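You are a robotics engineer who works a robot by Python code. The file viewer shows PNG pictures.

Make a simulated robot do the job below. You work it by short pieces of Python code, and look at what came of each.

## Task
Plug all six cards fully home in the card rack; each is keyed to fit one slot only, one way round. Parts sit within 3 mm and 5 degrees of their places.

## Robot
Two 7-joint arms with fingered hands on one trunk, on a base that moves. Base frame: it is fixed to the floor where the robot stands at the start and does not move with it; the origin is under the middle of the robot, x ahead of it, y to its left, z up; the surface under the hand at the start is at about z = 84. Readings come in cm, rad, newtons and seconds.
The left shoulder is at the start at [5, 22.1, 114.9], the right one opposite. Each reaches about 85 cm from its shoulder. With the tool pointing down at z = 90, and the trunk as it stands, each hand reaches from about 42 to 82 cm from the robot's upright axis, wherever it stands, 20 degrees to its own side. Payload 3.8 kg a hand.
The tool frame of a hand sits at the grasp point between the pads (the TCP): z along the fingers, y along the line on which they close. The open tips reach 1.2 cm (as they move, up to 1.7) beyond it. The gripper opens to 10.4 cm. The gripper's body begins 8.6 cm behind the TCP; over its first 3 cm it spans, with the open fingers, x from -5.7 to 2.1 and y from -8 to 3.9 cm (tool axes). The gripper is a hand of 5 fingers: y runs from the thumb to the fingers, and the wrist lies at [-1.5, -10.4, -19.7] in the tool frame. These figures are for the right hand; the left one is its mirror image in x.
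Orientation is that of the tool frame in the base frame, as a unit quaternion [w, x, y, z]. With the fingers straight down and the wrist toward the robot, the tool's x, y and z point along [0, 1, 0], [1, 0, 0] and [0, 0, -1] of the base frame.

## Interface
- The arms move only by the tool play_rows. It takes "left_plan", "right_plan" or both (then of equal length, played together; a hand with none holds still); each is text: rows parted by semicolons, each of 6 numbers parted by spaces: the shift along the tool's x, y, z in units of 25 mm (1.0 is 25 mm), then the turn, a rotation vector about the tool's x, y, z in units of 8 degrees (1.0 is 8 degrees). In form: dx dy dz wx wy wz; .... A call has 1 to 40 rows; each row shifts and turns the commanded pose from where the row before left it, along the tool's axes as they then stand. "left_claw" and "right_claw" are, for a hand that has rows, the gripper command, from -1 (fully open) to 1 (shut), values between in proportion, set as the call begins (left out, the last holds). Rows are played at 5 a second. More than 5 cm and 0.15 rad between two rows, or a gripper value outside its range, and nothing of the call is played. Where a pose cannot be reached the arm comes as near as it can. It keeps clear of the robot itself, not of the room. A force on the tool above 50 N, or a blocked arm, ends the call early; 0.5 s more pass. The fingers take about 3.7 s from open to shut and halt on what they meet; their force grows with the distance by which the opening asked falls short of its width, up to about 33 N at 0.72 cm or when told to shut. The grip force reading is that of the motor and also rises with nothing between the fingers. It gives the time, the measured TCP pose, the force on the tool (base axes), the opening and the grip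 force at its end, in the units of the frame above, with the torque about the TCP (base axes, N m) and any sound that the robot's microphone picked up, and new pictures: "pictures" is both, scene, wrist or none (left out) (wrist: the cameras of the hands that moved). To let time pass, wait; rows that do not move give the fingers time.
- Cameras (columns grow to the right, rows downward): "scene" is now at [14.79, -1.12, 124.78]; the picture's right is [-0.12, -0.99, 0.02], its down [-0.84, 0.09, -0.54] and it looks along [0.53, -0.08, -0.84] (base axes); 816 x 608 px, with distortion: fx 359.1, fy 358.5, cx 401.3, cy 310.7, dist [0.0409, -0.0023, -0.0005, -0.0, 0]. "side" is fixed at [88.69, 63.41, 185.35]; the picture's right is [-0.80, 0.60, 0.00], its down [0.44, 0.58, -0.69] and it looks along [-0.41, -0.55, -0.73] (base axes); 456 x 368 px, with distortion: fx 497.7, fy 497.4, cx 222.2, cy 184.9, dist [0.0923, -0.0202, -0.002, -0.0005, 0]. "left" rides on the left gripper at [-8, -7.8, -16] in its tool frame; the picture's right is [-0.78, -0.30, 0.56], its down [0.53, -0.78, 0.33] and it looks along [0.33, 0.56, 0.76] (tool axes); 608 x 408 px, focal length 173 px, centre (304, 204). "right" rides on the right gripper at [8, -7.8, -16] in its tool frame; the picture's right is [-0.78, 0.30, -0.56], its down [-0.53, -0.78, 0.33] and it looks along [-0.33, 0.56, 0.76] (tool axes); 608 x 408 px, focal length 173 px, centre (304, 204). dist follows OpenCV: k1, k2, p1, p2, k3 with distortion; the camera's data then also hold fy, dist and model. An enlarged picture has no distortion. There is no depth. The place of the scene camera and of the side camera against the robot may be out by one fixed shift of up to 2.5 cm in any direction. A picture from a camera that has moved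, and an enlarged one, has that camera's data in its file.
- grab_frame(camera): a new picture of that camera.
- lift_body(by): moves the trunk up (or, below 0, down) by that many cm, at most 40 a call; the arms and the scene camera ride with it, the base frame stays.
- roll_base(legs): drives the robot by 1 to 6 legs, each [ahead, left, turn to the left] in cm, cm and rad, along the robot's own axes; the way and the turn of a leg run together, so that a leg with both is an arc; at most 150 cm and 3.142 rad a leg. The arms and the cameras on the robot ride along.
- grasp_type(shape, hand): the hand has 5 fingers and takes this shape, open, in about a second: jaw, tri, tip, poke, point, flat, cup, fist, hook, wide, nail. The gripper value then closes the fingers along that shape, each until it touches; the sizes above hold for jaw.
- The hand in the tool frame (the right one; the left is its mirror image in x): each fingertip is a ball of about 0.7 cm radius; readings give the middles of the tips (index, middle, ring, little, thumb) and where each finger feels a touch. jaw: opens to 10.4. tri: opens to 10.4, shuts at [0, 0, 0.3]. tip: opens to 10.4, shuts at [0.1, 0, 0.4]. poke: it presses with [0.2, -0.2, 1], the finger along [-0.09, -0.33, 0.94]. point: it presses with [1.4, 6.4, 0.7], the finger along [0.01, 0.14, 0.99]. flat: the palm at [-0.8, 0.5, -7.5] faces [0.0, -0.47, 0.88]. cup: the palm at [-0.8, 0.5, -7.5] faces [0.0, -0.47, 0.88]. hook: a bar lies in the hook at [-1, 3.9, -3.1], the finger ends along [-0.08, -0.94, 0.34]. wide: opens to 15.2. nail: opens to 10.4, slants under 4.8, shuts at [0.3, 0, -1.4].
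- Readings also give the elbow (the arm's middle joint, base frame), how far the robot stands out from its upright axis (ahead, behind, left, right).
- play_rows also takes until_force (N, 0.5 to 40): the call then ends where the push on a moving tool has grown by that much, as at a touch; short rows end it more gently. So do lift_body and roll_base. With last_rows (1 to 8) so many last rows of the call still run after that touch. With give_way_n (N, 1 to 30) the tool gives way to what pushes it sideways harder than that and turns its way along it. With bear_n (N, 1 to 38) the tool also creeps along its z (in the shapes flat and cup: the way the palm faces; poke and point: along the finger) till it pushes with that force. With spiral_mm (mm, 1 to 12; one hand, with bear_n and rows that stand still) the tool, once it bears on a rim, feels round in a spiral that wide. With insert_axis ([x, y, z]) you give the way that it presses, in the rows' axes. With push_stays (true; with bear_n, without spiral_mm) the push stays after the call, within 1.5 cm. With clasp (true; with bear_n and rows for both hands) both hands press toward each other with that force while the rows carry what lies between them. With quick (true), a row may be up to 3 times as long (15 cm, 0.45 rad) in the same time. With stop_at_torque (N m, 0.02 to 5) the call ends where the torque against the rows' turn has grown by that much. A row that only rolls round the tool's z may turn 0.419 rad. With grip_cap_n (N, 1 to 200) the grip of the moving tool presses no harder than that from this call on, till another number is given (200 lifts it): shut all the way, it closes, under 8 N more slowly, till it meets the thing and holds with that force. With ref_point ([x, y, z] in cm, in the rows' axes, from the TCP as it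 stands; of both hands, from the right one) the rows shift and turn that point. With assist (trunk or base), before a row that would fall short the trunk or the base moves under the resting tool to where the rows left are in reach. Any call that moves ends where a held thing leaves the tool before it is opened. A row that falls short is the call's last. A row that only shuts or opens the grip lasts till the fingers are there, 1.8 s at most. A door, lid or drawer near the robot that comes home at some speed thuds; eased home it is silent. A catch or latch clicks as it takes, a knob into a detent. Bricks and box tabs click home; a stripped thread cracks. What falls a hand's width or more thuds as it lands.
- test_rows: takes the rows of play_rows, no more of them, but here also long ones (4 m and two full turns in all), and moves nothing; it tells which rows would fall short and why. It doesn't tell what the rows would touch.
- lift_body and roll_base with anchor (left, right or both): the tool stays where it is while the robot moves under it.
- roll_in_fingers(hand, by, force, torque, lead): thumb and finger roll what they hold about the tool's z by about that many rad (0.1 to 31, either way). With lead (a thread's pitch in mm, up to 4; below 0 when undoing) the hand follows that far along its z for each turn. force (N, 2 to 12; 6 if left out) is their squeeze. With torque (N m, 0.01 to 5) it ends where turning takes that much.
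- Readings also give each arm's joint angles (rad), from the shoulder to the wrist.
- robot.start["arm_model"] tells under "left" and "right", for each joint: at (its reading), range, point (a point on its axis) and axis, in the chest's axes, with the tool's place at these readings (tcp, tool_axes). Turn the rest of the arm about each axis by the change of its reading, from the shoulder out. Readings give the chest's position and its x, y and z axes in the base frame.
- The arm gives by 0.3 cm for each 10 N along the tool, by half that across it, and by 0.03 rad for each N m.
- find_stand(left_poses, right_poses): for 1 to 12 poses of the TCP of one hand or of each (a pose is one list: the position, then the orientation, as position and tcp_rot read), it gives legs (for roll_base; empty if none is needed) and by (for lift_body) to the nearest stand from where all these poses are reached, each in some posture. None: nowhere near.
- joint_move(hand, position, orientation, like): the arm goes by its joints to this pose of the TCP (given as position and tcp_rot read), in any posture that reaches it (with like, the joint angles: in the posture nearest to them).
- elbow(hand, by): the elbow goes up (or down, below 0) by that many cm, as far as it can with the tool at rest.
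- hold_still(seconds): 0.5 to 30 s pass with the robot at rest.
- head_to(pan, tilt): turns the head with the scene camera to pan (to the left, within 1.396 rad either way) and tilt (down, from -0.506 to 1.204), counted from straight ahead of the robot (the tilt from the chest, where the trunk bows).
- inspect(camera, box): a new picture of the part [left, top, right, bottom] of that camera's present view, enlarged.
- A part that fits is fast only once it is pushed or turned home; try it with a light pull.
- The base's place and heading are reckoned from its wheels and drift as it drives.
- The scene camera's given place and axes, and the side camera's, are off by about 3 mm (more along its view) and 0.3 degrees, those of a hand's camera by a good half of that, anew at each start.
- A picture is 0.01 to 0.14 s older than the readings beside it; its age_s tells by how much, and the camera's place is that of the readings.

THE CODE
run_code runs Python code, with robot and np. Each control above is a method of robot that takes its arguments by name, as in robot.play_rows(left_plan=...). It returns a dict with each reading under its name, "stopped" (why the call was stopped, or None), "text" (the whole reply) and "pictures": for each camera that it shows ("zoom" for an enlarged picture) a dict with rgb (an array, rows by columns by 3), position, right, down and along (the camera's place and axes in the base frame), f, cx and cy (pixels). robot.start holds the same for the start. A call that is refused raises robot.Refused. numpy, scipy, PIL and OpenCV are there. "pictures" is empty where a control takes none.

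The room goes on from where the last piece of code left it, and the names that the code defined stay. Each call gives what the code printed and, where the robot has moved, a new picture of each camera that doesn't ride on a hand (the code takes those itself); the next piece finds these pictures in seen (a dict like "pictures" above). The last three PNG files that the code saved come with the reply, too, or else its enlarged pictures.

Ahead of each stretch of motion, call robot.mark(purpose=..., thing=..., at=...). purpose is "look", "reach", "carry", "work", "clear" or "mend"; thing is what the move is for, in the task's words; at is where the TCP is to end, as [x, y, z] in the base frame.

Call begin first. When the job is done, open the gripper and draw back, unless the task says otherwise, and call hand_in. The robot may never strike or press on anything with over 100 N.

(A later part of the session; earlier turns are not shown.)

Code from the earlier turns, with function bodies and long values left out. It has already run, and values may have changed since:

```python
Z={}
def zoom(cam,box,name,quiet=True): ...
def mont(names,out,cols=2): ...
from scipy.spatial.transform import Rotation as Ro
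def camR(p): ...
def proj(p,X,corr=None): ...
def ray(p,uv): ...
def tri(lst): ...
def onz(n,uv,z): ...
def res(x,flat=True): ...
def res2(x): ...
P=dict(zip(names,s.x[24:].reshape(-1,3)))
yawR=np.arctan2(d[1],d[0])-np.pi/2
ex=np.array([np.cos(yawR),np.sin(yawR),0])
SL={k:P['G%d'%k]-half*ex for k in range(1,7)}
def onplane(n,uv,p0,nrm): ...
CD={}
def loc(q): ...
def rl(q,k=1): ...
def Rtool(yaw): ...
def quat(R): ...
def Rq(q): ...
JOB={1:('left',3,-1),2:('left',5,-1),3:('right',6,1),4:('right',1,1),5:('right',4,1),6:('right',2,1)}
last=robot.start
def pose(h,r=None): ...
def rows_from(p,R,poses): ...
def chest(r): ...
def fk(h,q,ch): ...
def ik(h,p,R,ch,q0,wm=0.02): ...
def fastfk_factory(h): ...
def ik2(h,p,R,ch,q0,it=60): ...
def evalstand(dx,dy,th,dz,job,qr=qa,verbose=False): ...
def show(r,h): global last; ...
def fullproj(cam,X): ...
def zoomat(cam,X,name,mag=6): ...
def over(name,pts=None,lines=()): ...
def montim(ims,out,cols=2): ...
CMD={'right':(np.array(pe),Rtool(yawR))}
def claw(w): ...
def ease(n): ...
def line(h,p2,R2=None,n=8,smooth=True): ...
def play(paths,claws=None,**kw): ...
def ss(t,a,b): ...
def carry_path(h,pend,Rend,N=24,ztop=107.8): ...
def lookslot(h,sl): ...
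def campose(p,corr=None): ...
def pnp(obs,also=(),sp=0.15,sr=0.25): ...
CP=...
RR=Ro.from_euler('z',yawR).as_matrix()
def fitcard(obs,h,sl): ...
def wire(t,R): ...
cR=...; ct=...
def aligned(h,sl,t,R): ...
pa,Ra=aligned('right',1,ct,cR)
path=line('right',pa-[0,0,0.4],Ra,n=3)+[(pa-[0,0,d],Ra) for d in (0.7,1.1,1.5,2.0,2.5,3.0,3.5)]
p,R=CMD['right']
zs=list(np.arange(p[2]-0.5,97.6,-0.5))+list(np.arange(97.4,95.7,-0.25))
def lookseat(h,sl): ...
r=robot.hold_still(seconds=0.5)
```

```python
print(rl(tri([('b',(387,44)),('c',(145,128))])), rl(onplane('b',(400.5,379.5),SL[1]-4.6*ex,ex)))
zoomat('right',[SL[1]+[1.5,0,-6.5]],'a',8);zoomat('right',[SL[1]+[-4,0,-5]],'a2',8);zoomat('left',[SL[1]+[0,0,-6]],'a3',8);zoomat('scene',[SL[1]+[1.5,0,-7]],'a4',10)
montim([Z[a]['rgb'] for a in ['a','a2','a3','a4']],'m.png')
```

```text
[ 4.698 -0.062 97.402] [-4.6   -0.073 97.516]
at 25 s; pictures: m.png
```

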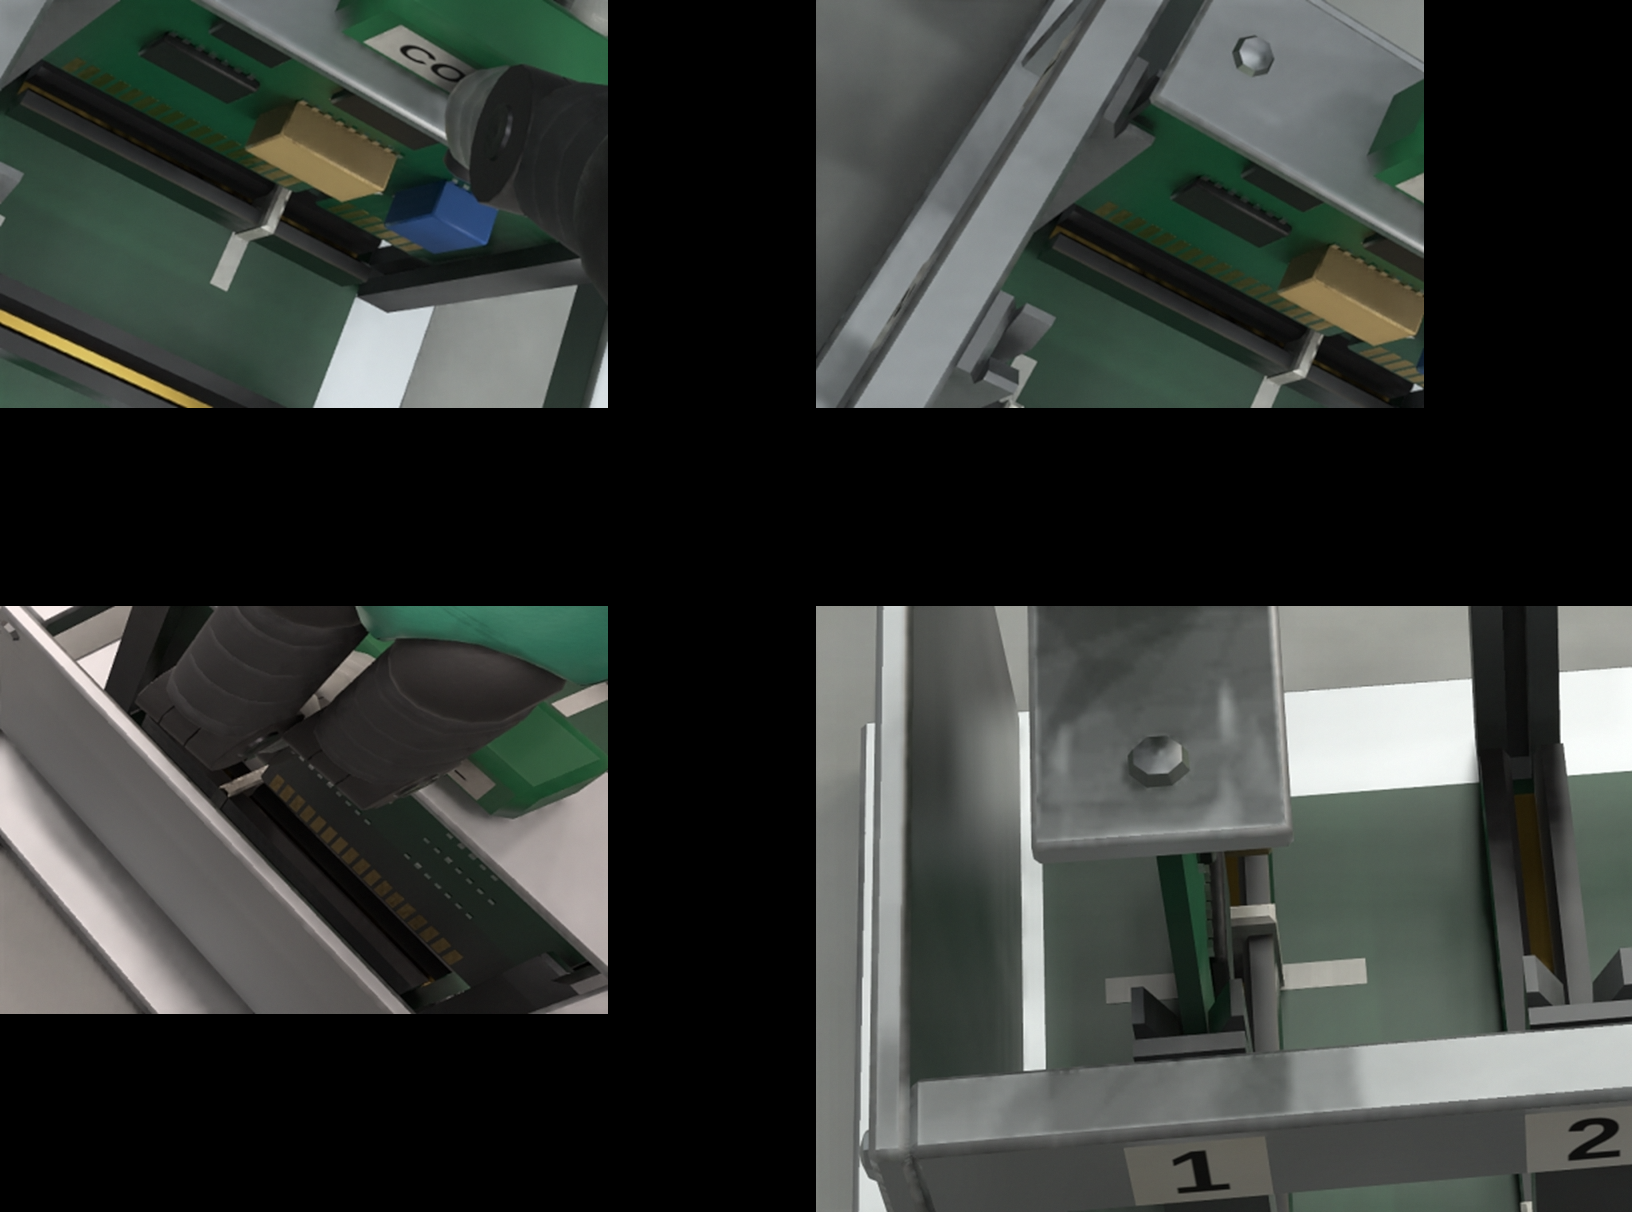

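```python
robot.mark(purpose='work',thing='CONTROL card',at=[float(SL[1][0]),float(SL[1][1]),96.0])
r=play({'right':[CMD['right']]*10},bear_n=18)
lookseat('right',1)
```

```text
stopped: None t 27.1 pos [28.07  0.94 96.6 ] rot(deg vs R0) [89.66 -0.35  1.49]
 F [1.6, -0.3, 10.7] T [-0.04, 0.01, -0.05] w 0.77 grip 33.1 q [1.297, 0.681, -1.094, 2.002, 1.587, -1.251, -0.354]
 tips [[1.01, 1.13, 0.36], [-0.84, 1.19, 0.29], [-2.49, -0.39, -6.68], [-3.73, -0.65, -7.07], [-0.07, -1.1, 0.2]]
  left_mean force : [0.03, -0.09, -0.06]
  right_mean force : [0.75, -0.06, 6.41]
  right_touch : [[0.95, 0.82, 0.41], [-0.91, 0.82, 0.29], None, None, [-0.12, -0.6, 0.31]]
  right joints allow a turn about the tool's z of : [3.665, -2.793]
 meas-cmd [-0.094  0.138 -2.15 ] [ 0.331 -0.531  0.02 ]
at 27 s; pictures: scene, side, m.png
```

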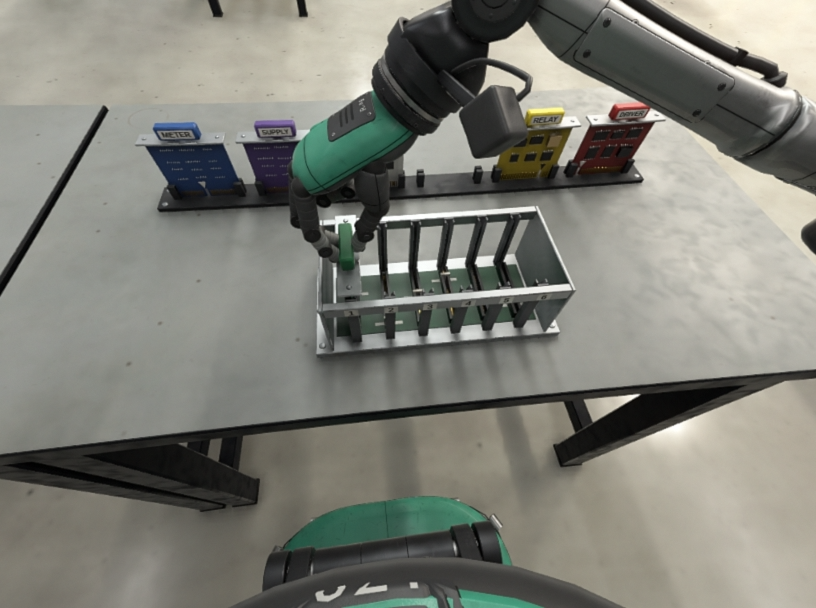

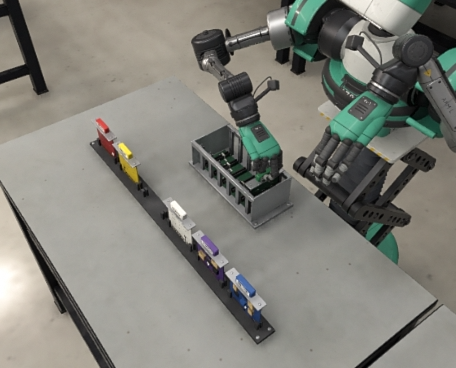

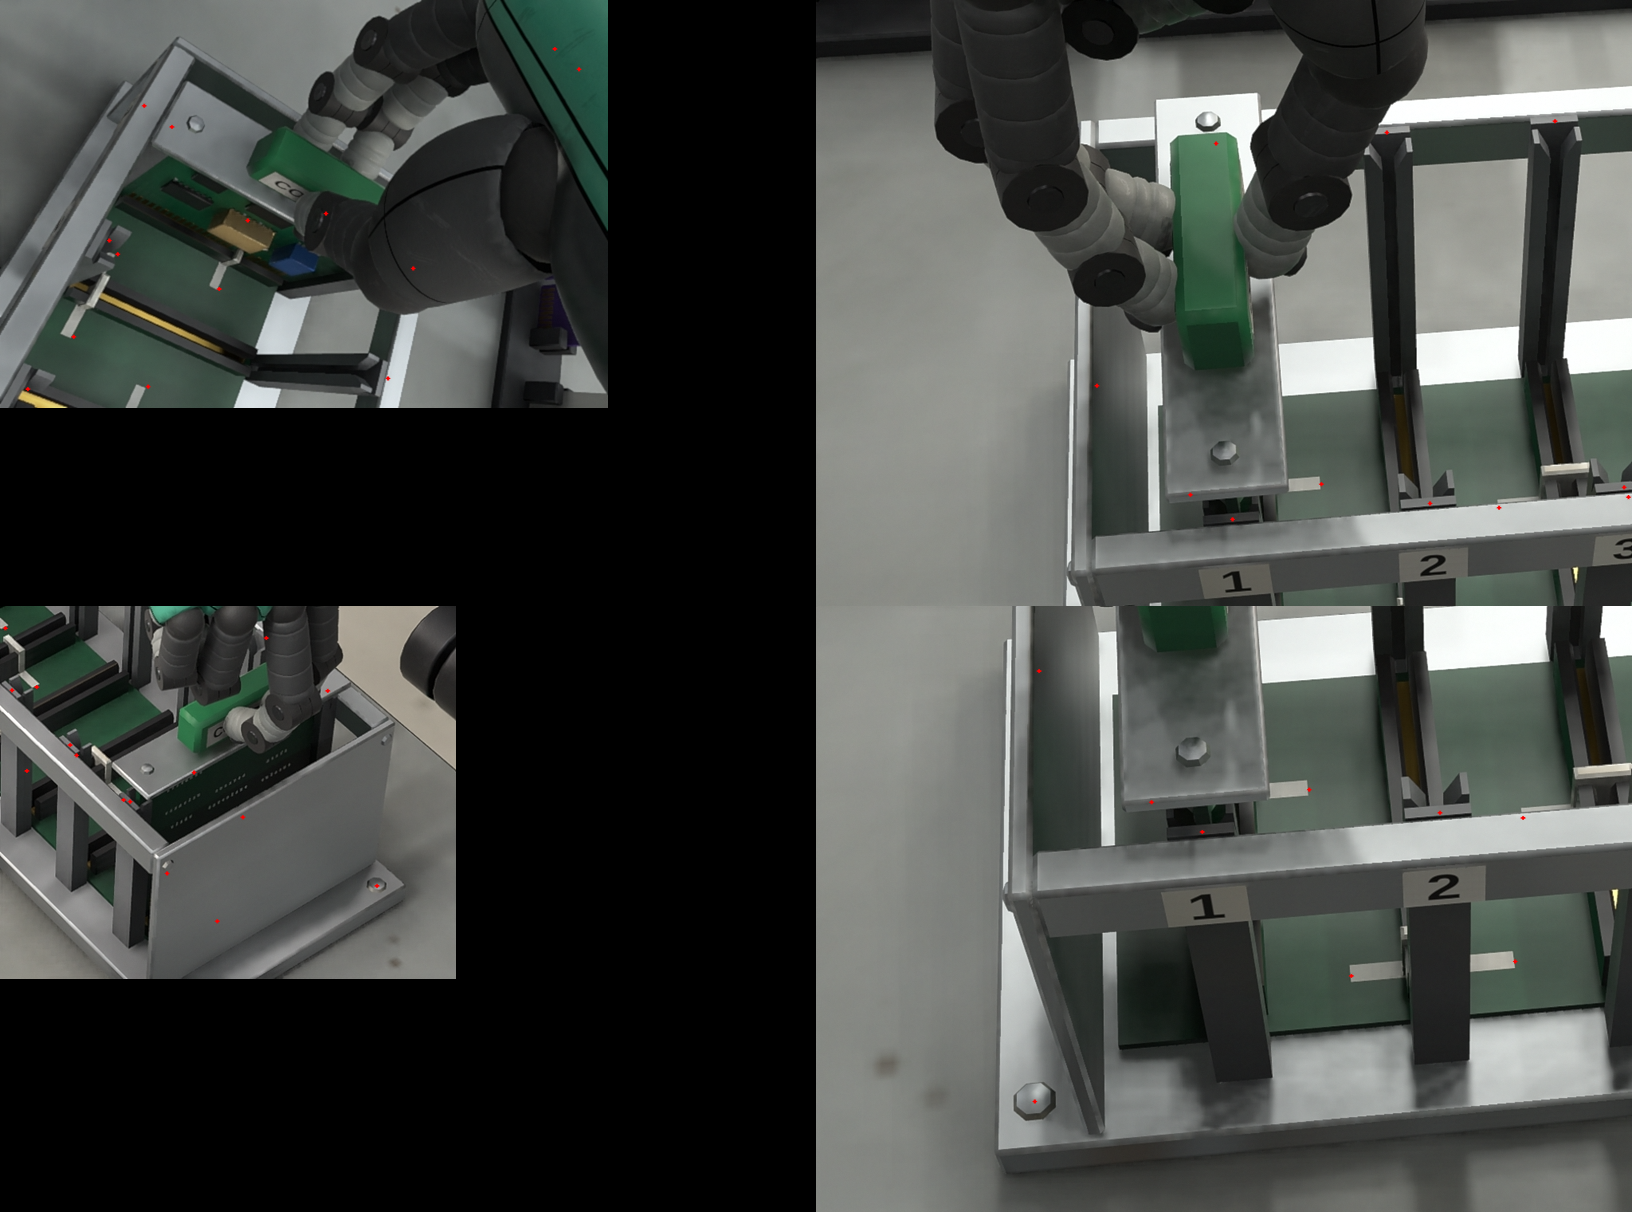

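```python
print(r['text'])
def seatz(n,near,far,sl):
    a=onplane(n,np.array(near)+.5,SL[sl]-4.6*ex,ex); b=onplane(n,np.array(far)+.5,SL[sl]+4.6*ex,ex); print('screws',rl(a,sl),rl(b,sl))
seatz('b',(408,452),(392,120),1)
print(rl(tri([('b',(392.5,120.5)),('c',(147.5,163.5))])))
# gold strip ends / connector top, slot 2 and 3
print('gold far end 2',rl(tri([('s_r1',(483,357)),('r2_a',(476,104)),('s2_a',(397,402))]),2))
print('gold far end 1',rl(tri([('s_r1',(296,374)),('r2_a',(383,66)),('s2_a',(233,414))]),1))
print('conn corner',rl(tri([('s_r1',(509,333)),('s2_a',(419,373)),('l_r1',(487,133))]),2))
print('key top 3',rl(tri([('s_r1',(697,480)),('s2_a',(581,482)),('r_r2',(169,319))]),3))
```

```text
t: 27.1
left_position: [30.71, 22.54, 118.76]
left_tcp_rot: [-0.001, 0.706, 0.708, 0.0]
left_contact_force: [0.7, 0.7, -1.2]
left_mean force: [0.03, -0.09, -0.06]
left_ft_torque: [-0.04, 0.0, -0.01]
left_gripper_width: 10.38
left_finger_force: 0.1
left_shape: jaw
left_fingertips: [[-0.58, 5.77, 0.28], [1.06, 5.87, 0.38], [2.81, 5.95, 0.0], [4.28, 5.72, -1.85], [0.02, -5.89, 0.27]]
left_joint angles: [1.58, 0.967, -0.606, 2.1, 1.333, -2.007, 0.873]
left_elbow: [11.04, 45.13, 115.08]
right_position: [28.07, 0.94, 96.6]
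right_tcp_rot: [0.003, 0.003, 1.0, 0.013]
right_contact_force: [1.6, -0.3, 10.7]
right_mean force: [0.75, -0.06, 6.41]
right_ft_torque: [-0.04, 0.01, -0.05]
right_gripper_width: 0.77
right_finger_force: 33.1
right_shape: tri
right_fingertips: [[1.01, 1.13, 0.36], [-0.84, 1.19, 0.29], [-2.49, -0.39, -6.68], [-3.73, -0.65, -7.07], [-0.07, -1.1, 0.2]]
right_touch: [[0.95, 0.82, 0.41], [-0.91, 0.82, 0.29], -, -, [-0.12, -0.6, 0.31]]
right_joint angles: [1.297, 0.681, -1.094, 2.002, 1.587, -1.251, -0.354]
right_elbow: [15.72, -38.17, 106.43]
right joints allow a turn about the tool's z of: [3.665, -2.793]
trunk travel left (down, up): [-22.7, 22.9]
robot x, y, heading: [-11.75, 0.37, -0.005]
stands out: [50.2, 35.0, 53.1, 45.6]
chest position: [-10.99, -0.04, 115.46]
chest axes: [[0.9905, 0.0, -0.1373], [0.0, 1.0, 0.0003], [0.1373, -0.0003, 0.9905]]
head pan, tilt: [-0.12, 0.862]
screws [-4.6    0.006 95.143] [ 4.6    0.041 95.296]
[ 4.555  0.044 95.333]
gold far end 2 [ 4.126  0.071 85.471]
gold far end 1 [ 4.141  0.088 85.467]
conn corner [ 4.1   -0.541 86.527]
key top 3 [ 0.337  0.023 86.752]
at 27 s; pictures: none, as the robot has not moved
```

```python
r=play({'right':[CMD['right']]*9},bear_n=26)
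lookseat('right',1)
```

```text
stopped: None t 29.0 pos [27.96  0.8  96.11] rot(deg vs R0) [90.12 -0.23  1.83]
 F [-2.5, -3.8, 25.1] T [-0.06, -0.05, 0.08] w 0.92 grip 32.7 q [1.283, 0.684, -1.096, 2.007, 1.578, -1.239, -0.367]
 tips [[0.71, 1.24, 0.32], [-1.31, 1.21, 0.34], [-2.49, -0.39, -6.68], [-3.73, -0.65, -7.07], [-0.36, -0.98, 0.11]]
  left_mean force : [0.01, 0.01, 0.22]
  right_mean force : [-0.84, -2.44, 21.1]
  right_touch : [[0.78, 0.77, 0.32], [-1.37, 0.81, 0.29], None, None, [-0.34, -0.5, 0.16]]
  right joints allow a turn about the tool's z of : [2.967, -2.793]
  heard : snap
 meas-cmd [-0.204 -0.002 -2.64 ] [ 0.676 -0.422  0.479]
at 29 s; pictures: scene, side, m.png
```

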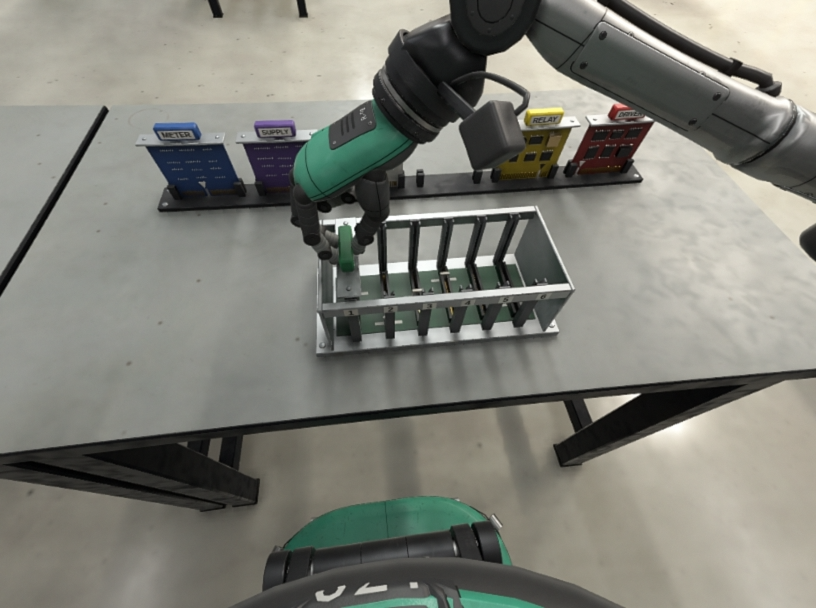

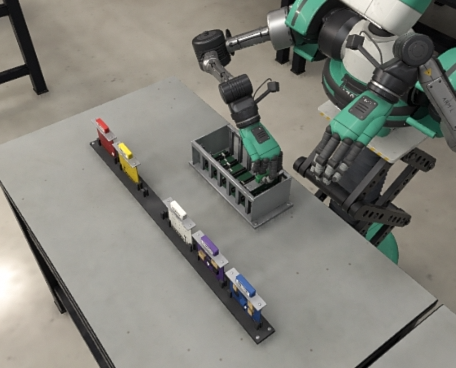

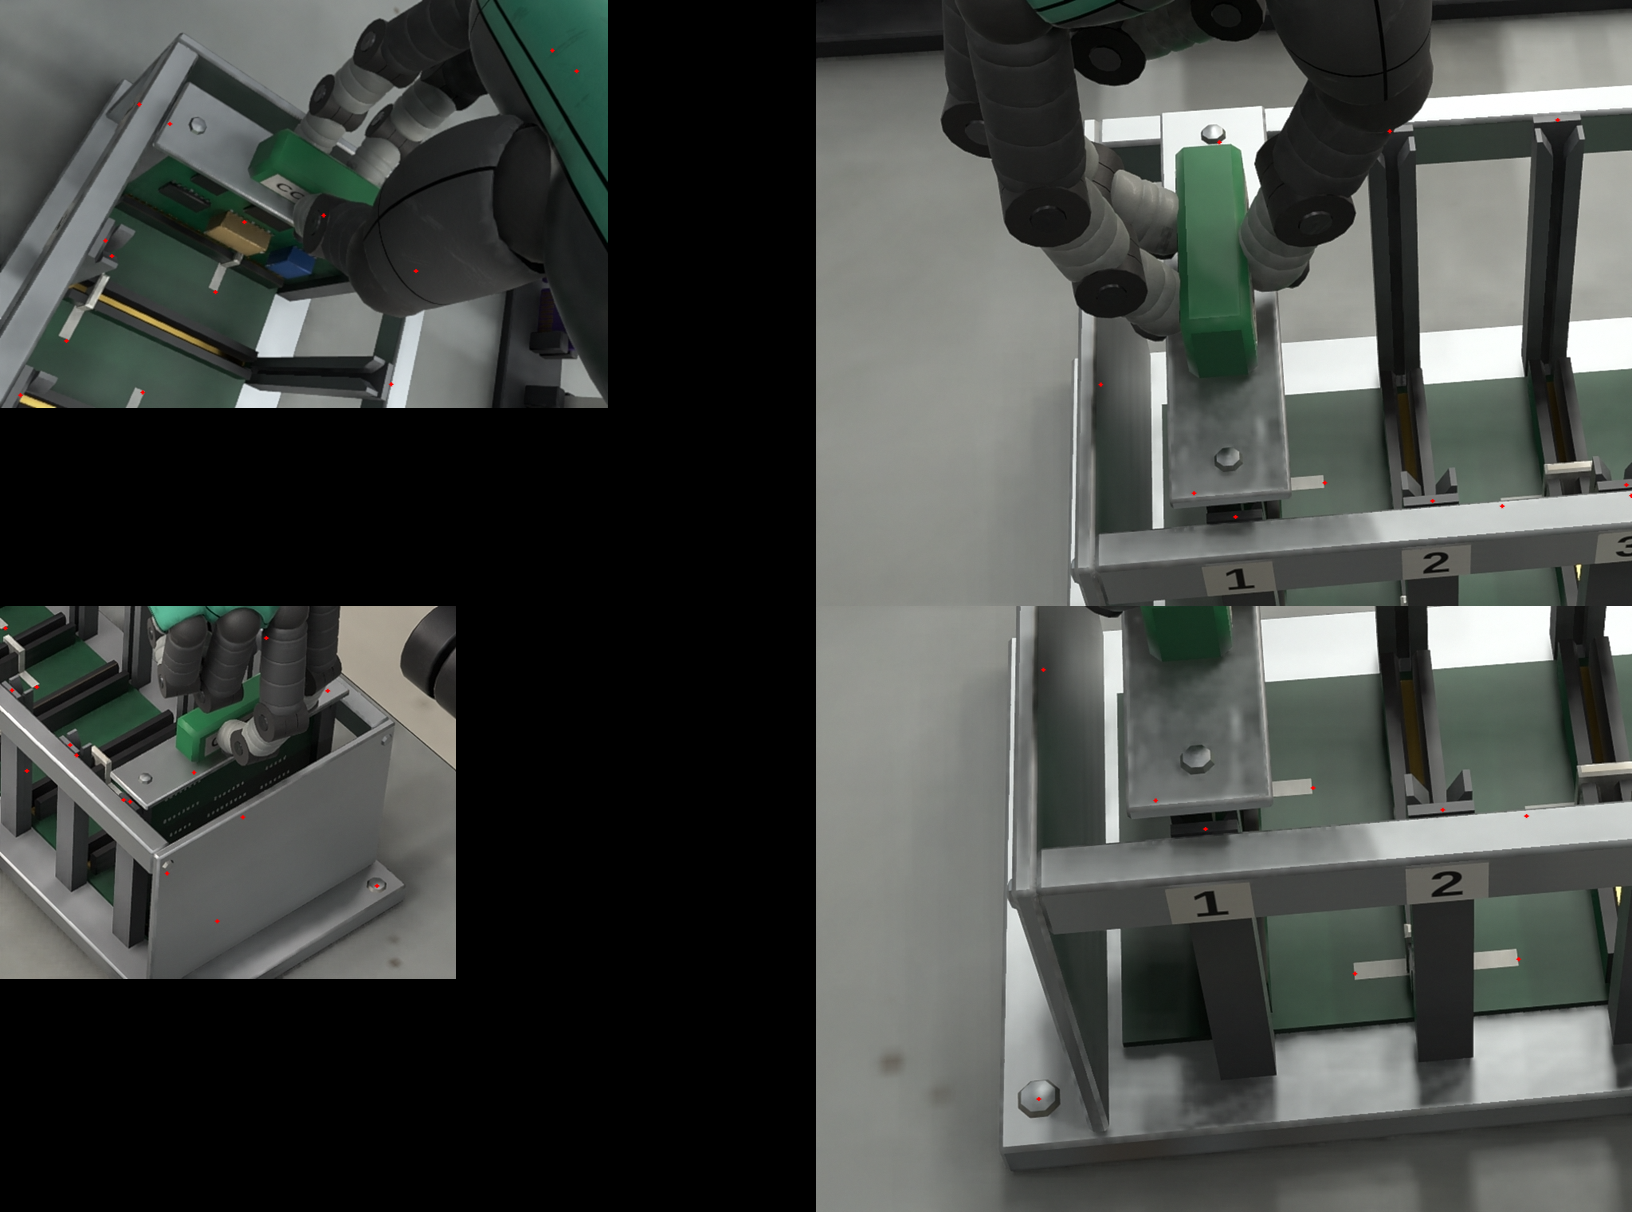

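```python
seatz('b',(412,458),(397,133),1)
print(rl(tri([('b',(397.5,133.5)),('c',(146,172.5))])))
g=robot.grab_frame(camera='right'); print(g['text'])
print(robot.test_rows(right_plan='0 0 0 0 0 0')['text'])
p,R=pose('right'); print(np.array(last['right_fingertips'])@R.T+p)
```

```text
screws [-4.6    0.014 94.863] [ 4.6    0.049 94.867]
[ 4.616  0.056 94.848]
taken
every row is in reach
right fingertips at the last pose, as now bent (base frame): [[27.4, 2.1, 94.4], [29.5, 2.1, 94.4], [30.6, 0.3, 101.2], [31.8, 0.1, 101.6], [28.4, -0.1, 94.4]]
[[ 27.249   2.048  95.827]
 [ 29.269   2.023  95.814]
 [ 30.424   0.201 102.784]
 [ 31.663  -0.069 103.171]
 [ 28.322  -0.175  95.97 ]]
at 29 s; pictures: scene, side
```

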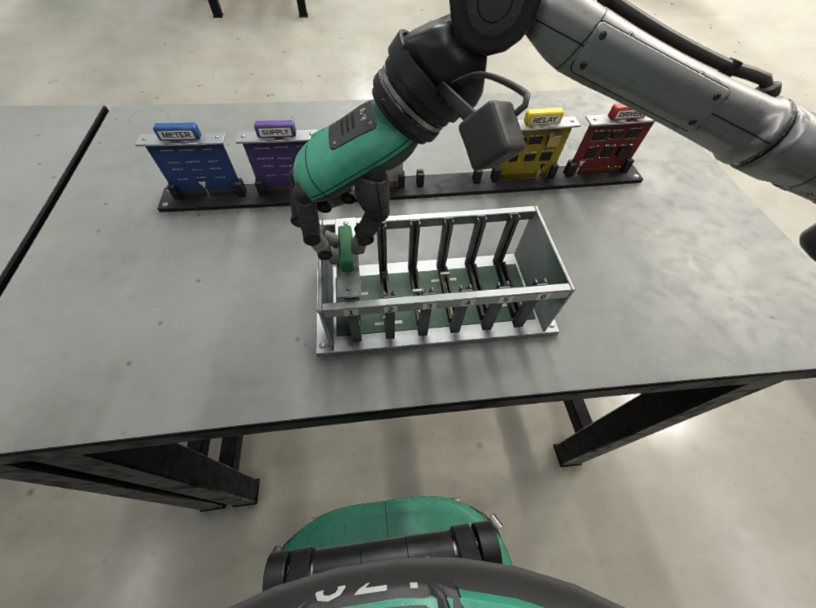

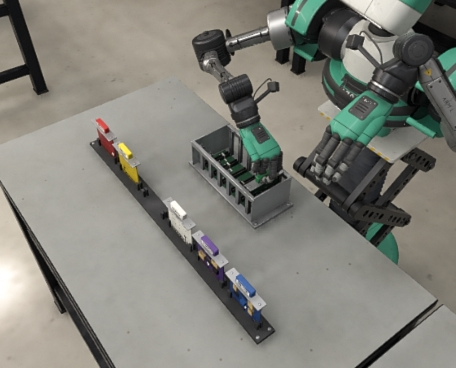

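```python
def get_cmd(h):
    key=h+' fingertips at the last pose, as now bent (base frame)'
    def tips(d): return np.array(robot.test_rows(**{h+'_plan':'%f %f %f 0 0 0'%tuple(np.array(d)/2.5)})[key])
    R=CMD[h][1]; T=np.array(last[h+'_fingertips'])
    ps=[(tips(d)-(T+d)@R.T).mean(0) for d in (np.zeros(3),np.ones(3)*0.033,np.ones(3)*-0.033)]
    return np.mean(ps,0),R
print(get_cmd('right')[0],CMD['right'][0])
r=robot.hold_still(seconds=0.5); show(r,'right')
print(get_cmd('right')[0])
```

```text
[28.095  0.856 94.614] [28.164  0.802 98.75 ]
stopped: None t 29.6 pos [27.95  0.8  96.12] rot(deg vs R0) [90.12 -0.23  1.83]
 F [-1.9, -5.6, 25.2] T [-0.04, 0.01, 0.06] w 0.92 grip 32.5 q [1.283, 0.684, -1.096, 2.007, 1.578, -1.239, -0.367]
 tips [[0.71, 1.24, 0.32], [-1.31, 1.21, 0.34], [-2.49, -0.39, -6.68], [-3.73, -0.65, -7.07], [-0.36, -0.98, 0.11]]
  left_mean force : [-0.02, -0.14, -0.19]
  right_mean force : [-2.51, -4.23, 24.58]
  right_touch : [[0.75, 0.87, 0.32], [-1.41, 0.79, 0.32], None, None, [-0.25, -0.65, 0.15]]
[28.095  0.856 94.614]
at 30 s; pictures: scene, side
```

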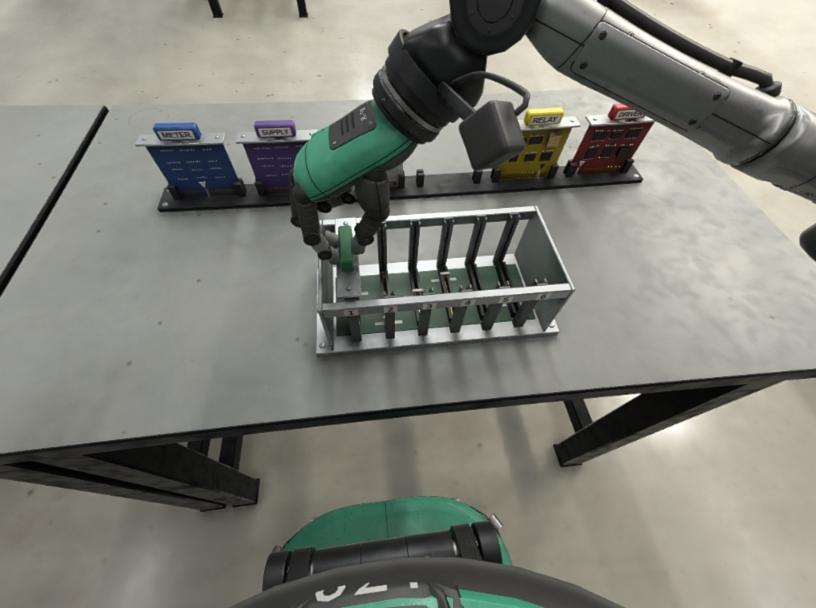

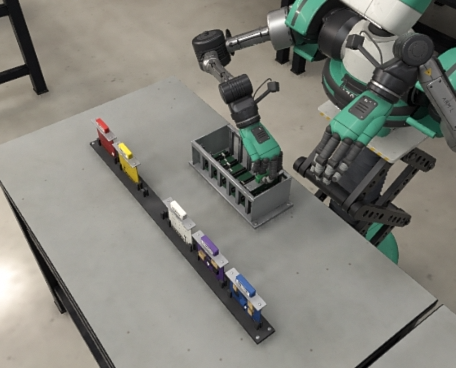

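```python
CMD['right']=get_cmd('right')
p,R=CMD['right']
r=play({'right':line('right',[p[0],p[1],96.6],n=5)},until_force=34)
zoomat('scene',[SL[1]+[0,0,0.5]],'b',5)
def seatpts(sl): return {'a':SL[sl]*[1,1,0]+[0,0,94.86]-4.6*ex,'b':SL[sl]*[1,1,0]+[0,0,94.86]+4.6*ex}
montim([over('b',seatpts(1))],'m.png')
```

```text
stopped: None t 30.9 pos [28.31  0.94 96.28] rot(deg vs R0) [89.66  0.11  1.03]
 F [0.9, 2.3, -11.3] T [0.0, -0.02, -0.05] w 0.72 grip 33.3 q [1.292, 0.677, -1.091, 2.004, 1.58, -1.262, -0.347]
 tips [[1.37, 1.1, 0.41], [-1.4, 1.1, 0.32], [-2.49, -0.39, -6.68], [-3.73, -0.65, -7.07], [0.05, -1.05, 0.26]]
  right_touch : [[1.39, 0.73, 0.3], [-1.36, 0.63, 0.33], None, None, [0.0, -0.74, 0.33]]
  right joints allow a turn about the tool's z of : [3.665, -2.793]
 meas-cmd [ 0.215  0.084 -0.32 ] [-0.126 -0.071  0.025]
at 31 s; pictures: scene, side, m.png
```

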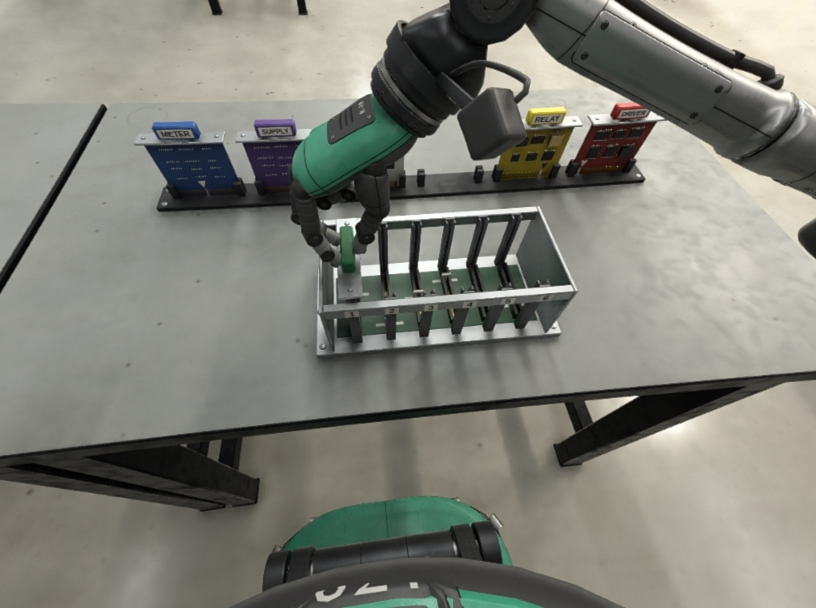

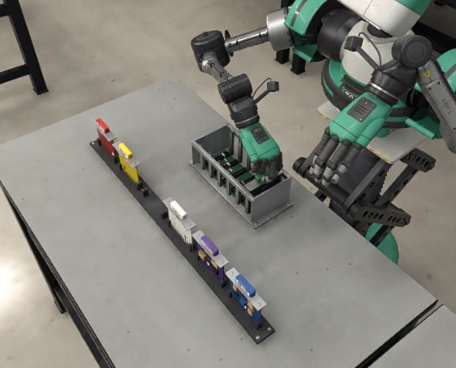

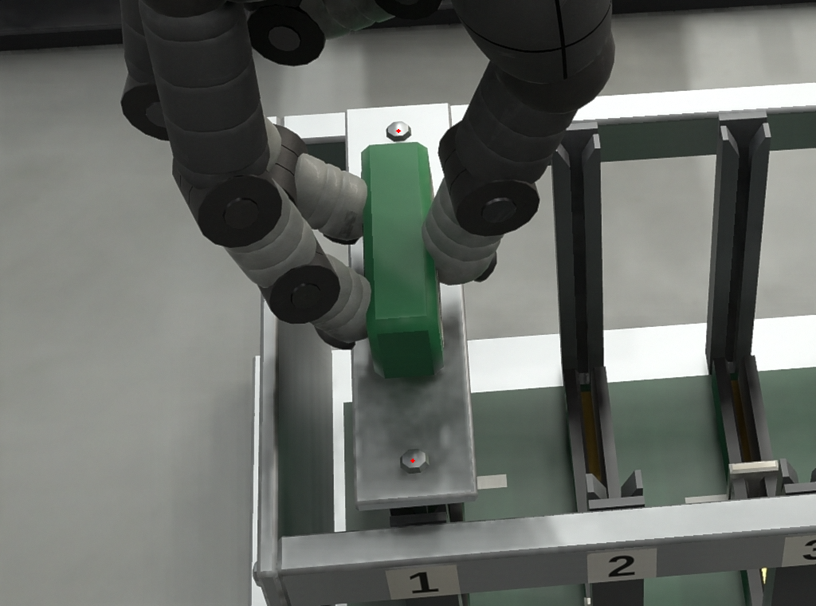

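```python
def travel_path(p,R,pend,Rend,N=18,ztop=102.0):
    w=Ro.from_matrix(R.T@Rend).as_rotvec(); out=[]
    for t in np.arange(1,N+1)/N:
        xy=p[:2]+(np.array(pend[:2])-p[:2])*ss(t,0.0,0.92)
        z=p[2]+(ztop-p[2])*ss(t,0,0.3)+(pend[2]-ztop)*ss(t,0.65,1)
        out.append((np.r_[xy,z],R@Ro.from_rotvec(w*ss(t,0.0,0.92)).as_matrix()))
    return out
NAME={1:'METER card',2:'SUPPLY card',3:'ALARM card',4:'CONTROL card',5:'RELAY card',6:'DRIVER card'}
fl=lambda v:[float(a) for a in v]
def release(h,k,w=2.0):
    p,R=CMD[h]; z0=pose(h)[0][2]
    robot.mark(purpose='clear',thing=NAME[k],at=fl([p[0],p[1],99.5]))
    return play({h:[(np.array([p[0],p[1],z]),R) for z in (z0+.1,z0+.1,z0+.1,z0+.1,z0+0.6,z0+1.8,99.5)]},{h:claw(w)})
def reach(h,k,off=(0.03,0)):
    c=CD[k][0]+[off[0],off[1],0]
    robot.mark(purpose='reach',thing=NAME[k],at=fl([c[0],c[1],95.65]))
    Ra=Rtool(yawR)
    p,R=CMD[h]; w=Ro.from_matrix(R.T@Ra).as_rotvec(); out=[];N=22
    for t in np.arange(1,N+1)/N:
        xy=p[:2]+(c[:2]-p[:2])*ss(t,0,0.76); z=p[2]+(101.5-p[2])*ss(t,0,0.25)+(95.65-101.5)*ss(t,0.62,1)
        out.append((np.r_[xy,z],R@Ro.from_rotvec(w*ss(t,0,0.77)).as_matrix()))
    return play({h:out},{h:claw(3.2)})
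def lookcard(h,k):
    zoomat(h,[CD[k][0]],'a',3);zoomat('scene',[CD[k][0]-[0,0,2]],'b',5);zoomat('side',[CD[k][0]],'c',6);zoomat('scene',[(SL[3]+SL[4])/2],'d',3)
    sp={'%s%d'%(a,s_):v for s_ in range(1,7) for a,v in seatpts(s_).items()}
    montim([over(a) for a in 'abc']+[over('d',sp)],'m.png')
r=release('right',4)
if not r['stopped'] and r['right_gripper_width']>1.6:
    r=reach('right',6)
lookcard('right',6)
```

```text
stopped: None t 32.7 pos [28.15  0.76 99.58] rot(deg vs R0) [89.54  0.11  1.03]
 F [0.3, 0.5, 0.4] T [0.01, 0.0, 0.01] w 1.96 grip 0.1 q [1.344, 0.66, -1.049, 1.993, 1.627, -1.314, -0.323]
 tips [[0.9, 1.73, 0.4], [-0.9, 1.69, 0.37], [-2.54, -0.73, -5.53], [-3.66, -0.79, -6.21], [0.0, -1.84, 0.32]]
  right joints allow a turn about the tool's z of : [3.665, -2.793]
 meas-cmd [ 0.055 -0.096  0.08 ] [-0.126 -0.07  -0.089]
stopped: None t 37.5 pos [ 51.21 -40.72  95.61] rot(deg vs R0) [-0.65  0.08  0.41]
 F [-0.6, 0.3, -0.2] T [0.0, 0.01, 0.03] w 3.02 grip 0.0 q [1.3, 1.066, -0.967, 1.372, 1.178, -1.136, 0.255]
 tips [[0.88, 2.32, 0.41], [-0.91, 2.35, 0.34], [-2.54, -0.73, -5.53], [-3.66, -0.79, -6.21], [-0.05, -2.43, 0.25]]
  right joints allow a turn about the tool's z of : [1.92, -1.047]
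 meas-cmd [-0.012 -0.061 -0.04 ] [ 0.406  0.079 -0.078]
at 38 s; pictures: scene, side, m.png
```

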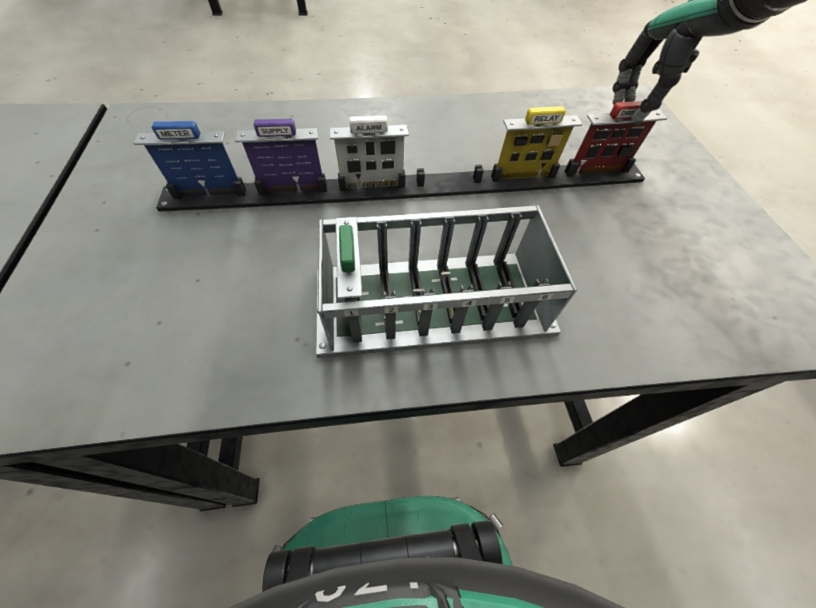

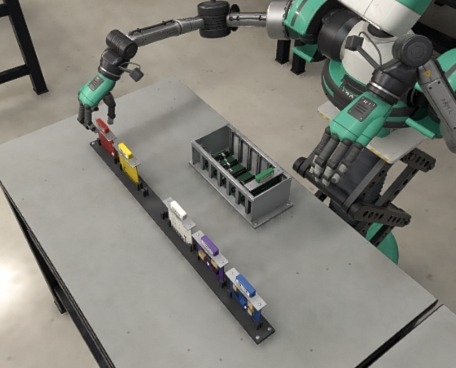

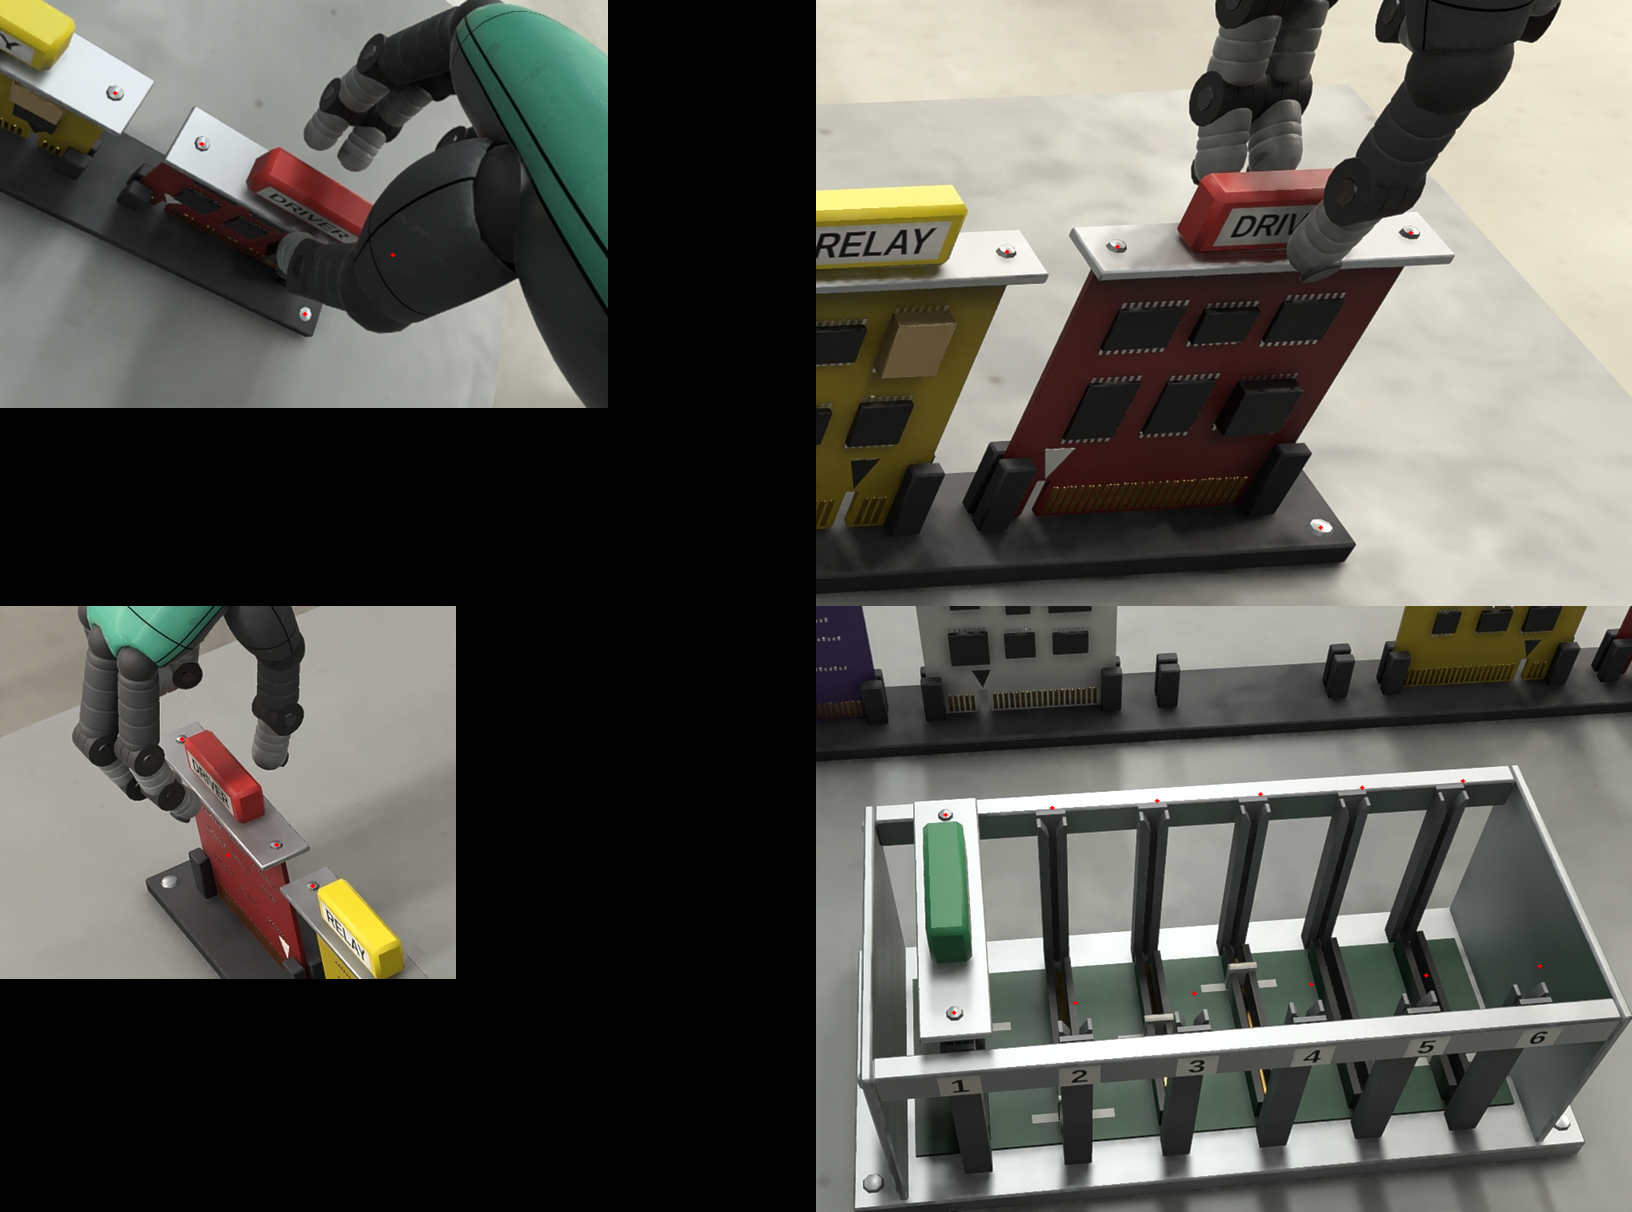

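```python
def carry_path(h,pend,Rend,N=26,ztop=108.6):
    p,R=CMD[h]; w=Ro.from_matrix(R.T@Rend).as_rotvec(); out=[]
    for t in np.arange(1,N+1)/N:
        xy=p[:2]+(np.array(pend[:2])-p[:2])*ss(t,0.23,0.92)
        z=p[2]+(ztop-p[2])*ss(t,0,0.42)+(pend[2]-ztop)*ss(t,0.78,1)
        out.append((np.r_[xy,z],R@Ro.from_rotvec(w*ss(t,0.22,0.88)).as_matrix()))
    return out
def grip_carry(k,off=(-0.3,-0.15),tilt=0.7):
    h,sl,sg=JOB[k]
    r=play({h:[CMD[h]]},{h:1.0})
    if r[h+'_finger_force']<25: r=robot.hold_still(seconds=0.5); show(r,h)
    tc=r.get(h+'_touch')
    if r['stopped'] or not tc or sum(a is not None for a in tc)<3 or r[h+'_finger_force']<20: print('GRIP?'); return False
    pe=[SL[sl][0]+off[0],SL[sl][1]+off[1],105.7]
    robot.mark(purpose='carry',thing=NAME[k],at=fl([pe[0],pe[1],99.0]))
    r=play({h:carry_path(h,pe,Ro.from_euler('x',tilt,degrees=True).as_matrix()@Rtool(yawR+sg*np.pi/2))})
    return not r['stopped']
def views(h,sl,t,R,draw=True):
    o='left' if h=='right' else 'right'; sy=-1 if h=='right' else 1
    zoomat(h,[SL[sl]-4*ex+[0,0.8*sy,1]],'A',6);zoomat(h,[SL[sl]+4*ex+[0,1.5*sy,1]],'B',6);zoomat(o,[SL[sl]+[-1,0,4]],'C',4);zoomat('side',[SL[sl]+[0,0,4]],'D',6)
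    zoomat('scene',[SL[sl]+[-2,0,2.5]],'E',5)
    redraw(t,R,draw)
def redraw(t,R,draw=True):
    pts=dict({k:v for k,v in P.items() if k[0] in 'GNM'})
    if draw: pts.update(sn=t+R@CP['sn'],sf=t+R@CP['sf'])
    L=wire(t,R) if draw else ()
    montim([over(a,pts,L) for a in 'ABCD'],'m.png'); montim([over('E',pts,L)],'m2.png')
if grip_carry(6): views('right',2,None,None,False)
```

```text
stopped: None t 39.3 pos [ 51.21 -40.56  95.54] rot(deg vs R0) [-0.49  0.16  0.32]
 F [-2.4, 2.4, 0.3] T [0.03, 0.01, 0.11] w 0.83 grip 33.1 q [1.299, 1.066, -0.969, 1.374, 1.182, -1.134, 0.253]
 tips [[0.42, 1.17, 0.28], [-1.02, 1.19, 0.43], [-2.48, -0.69, -6.05], [-3.66, -0.78, -6.59], [-0.07, -0.98, 0.38]]
  left_mean force : [-0.05, 0.19, 0.13]
  right_mean force : [-0.43, 0.49, 0.07]
  right_touch : [[0.38, 0.85, 0.29], [-0.93, 0.77, 0.33], None, None, [-0.03, -0.61, 0.26]]
  right joints allow a turn about the tool's z of : [1.92, -1.047]
 meas-cmd [-0.012  0.099 -0.11 ] [0.325 0.16  0.084]
stopped: None t 45.2 pos [ 28.36  -2.93 105.85] rot(deg vs R0) [89.54  0.11  0.8 ]
 F [0.9, 0.2, -1.3] T [0.03, 0.01, 0.02] w 0.66 grip 32.6 q [1.414, 0.712, -0.922, 1.981, 1.763, -1.449, -0.33]
 tips [[0.1, 1.39, 0.45], [-1.01, 0.4, 0.12], [-2.53, -0.58, -6.59], [-3.7, -0.55, -6.91], [1.06, -0.8, 0.16]]
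  right_touch : [[0.3, 1.18, 0.35], [-0.61, 0.28, 0.3], None, None, [0.7, -0.4, 0.11]]
  right joints allow a turn about the tool's z of : [3.84, -2.618]
 meas-cmd [0.087 0.129 0.15 ] [0.103 0.11  0.113]
at 45 s; pictures: scene, side, m.png, m2.png
```

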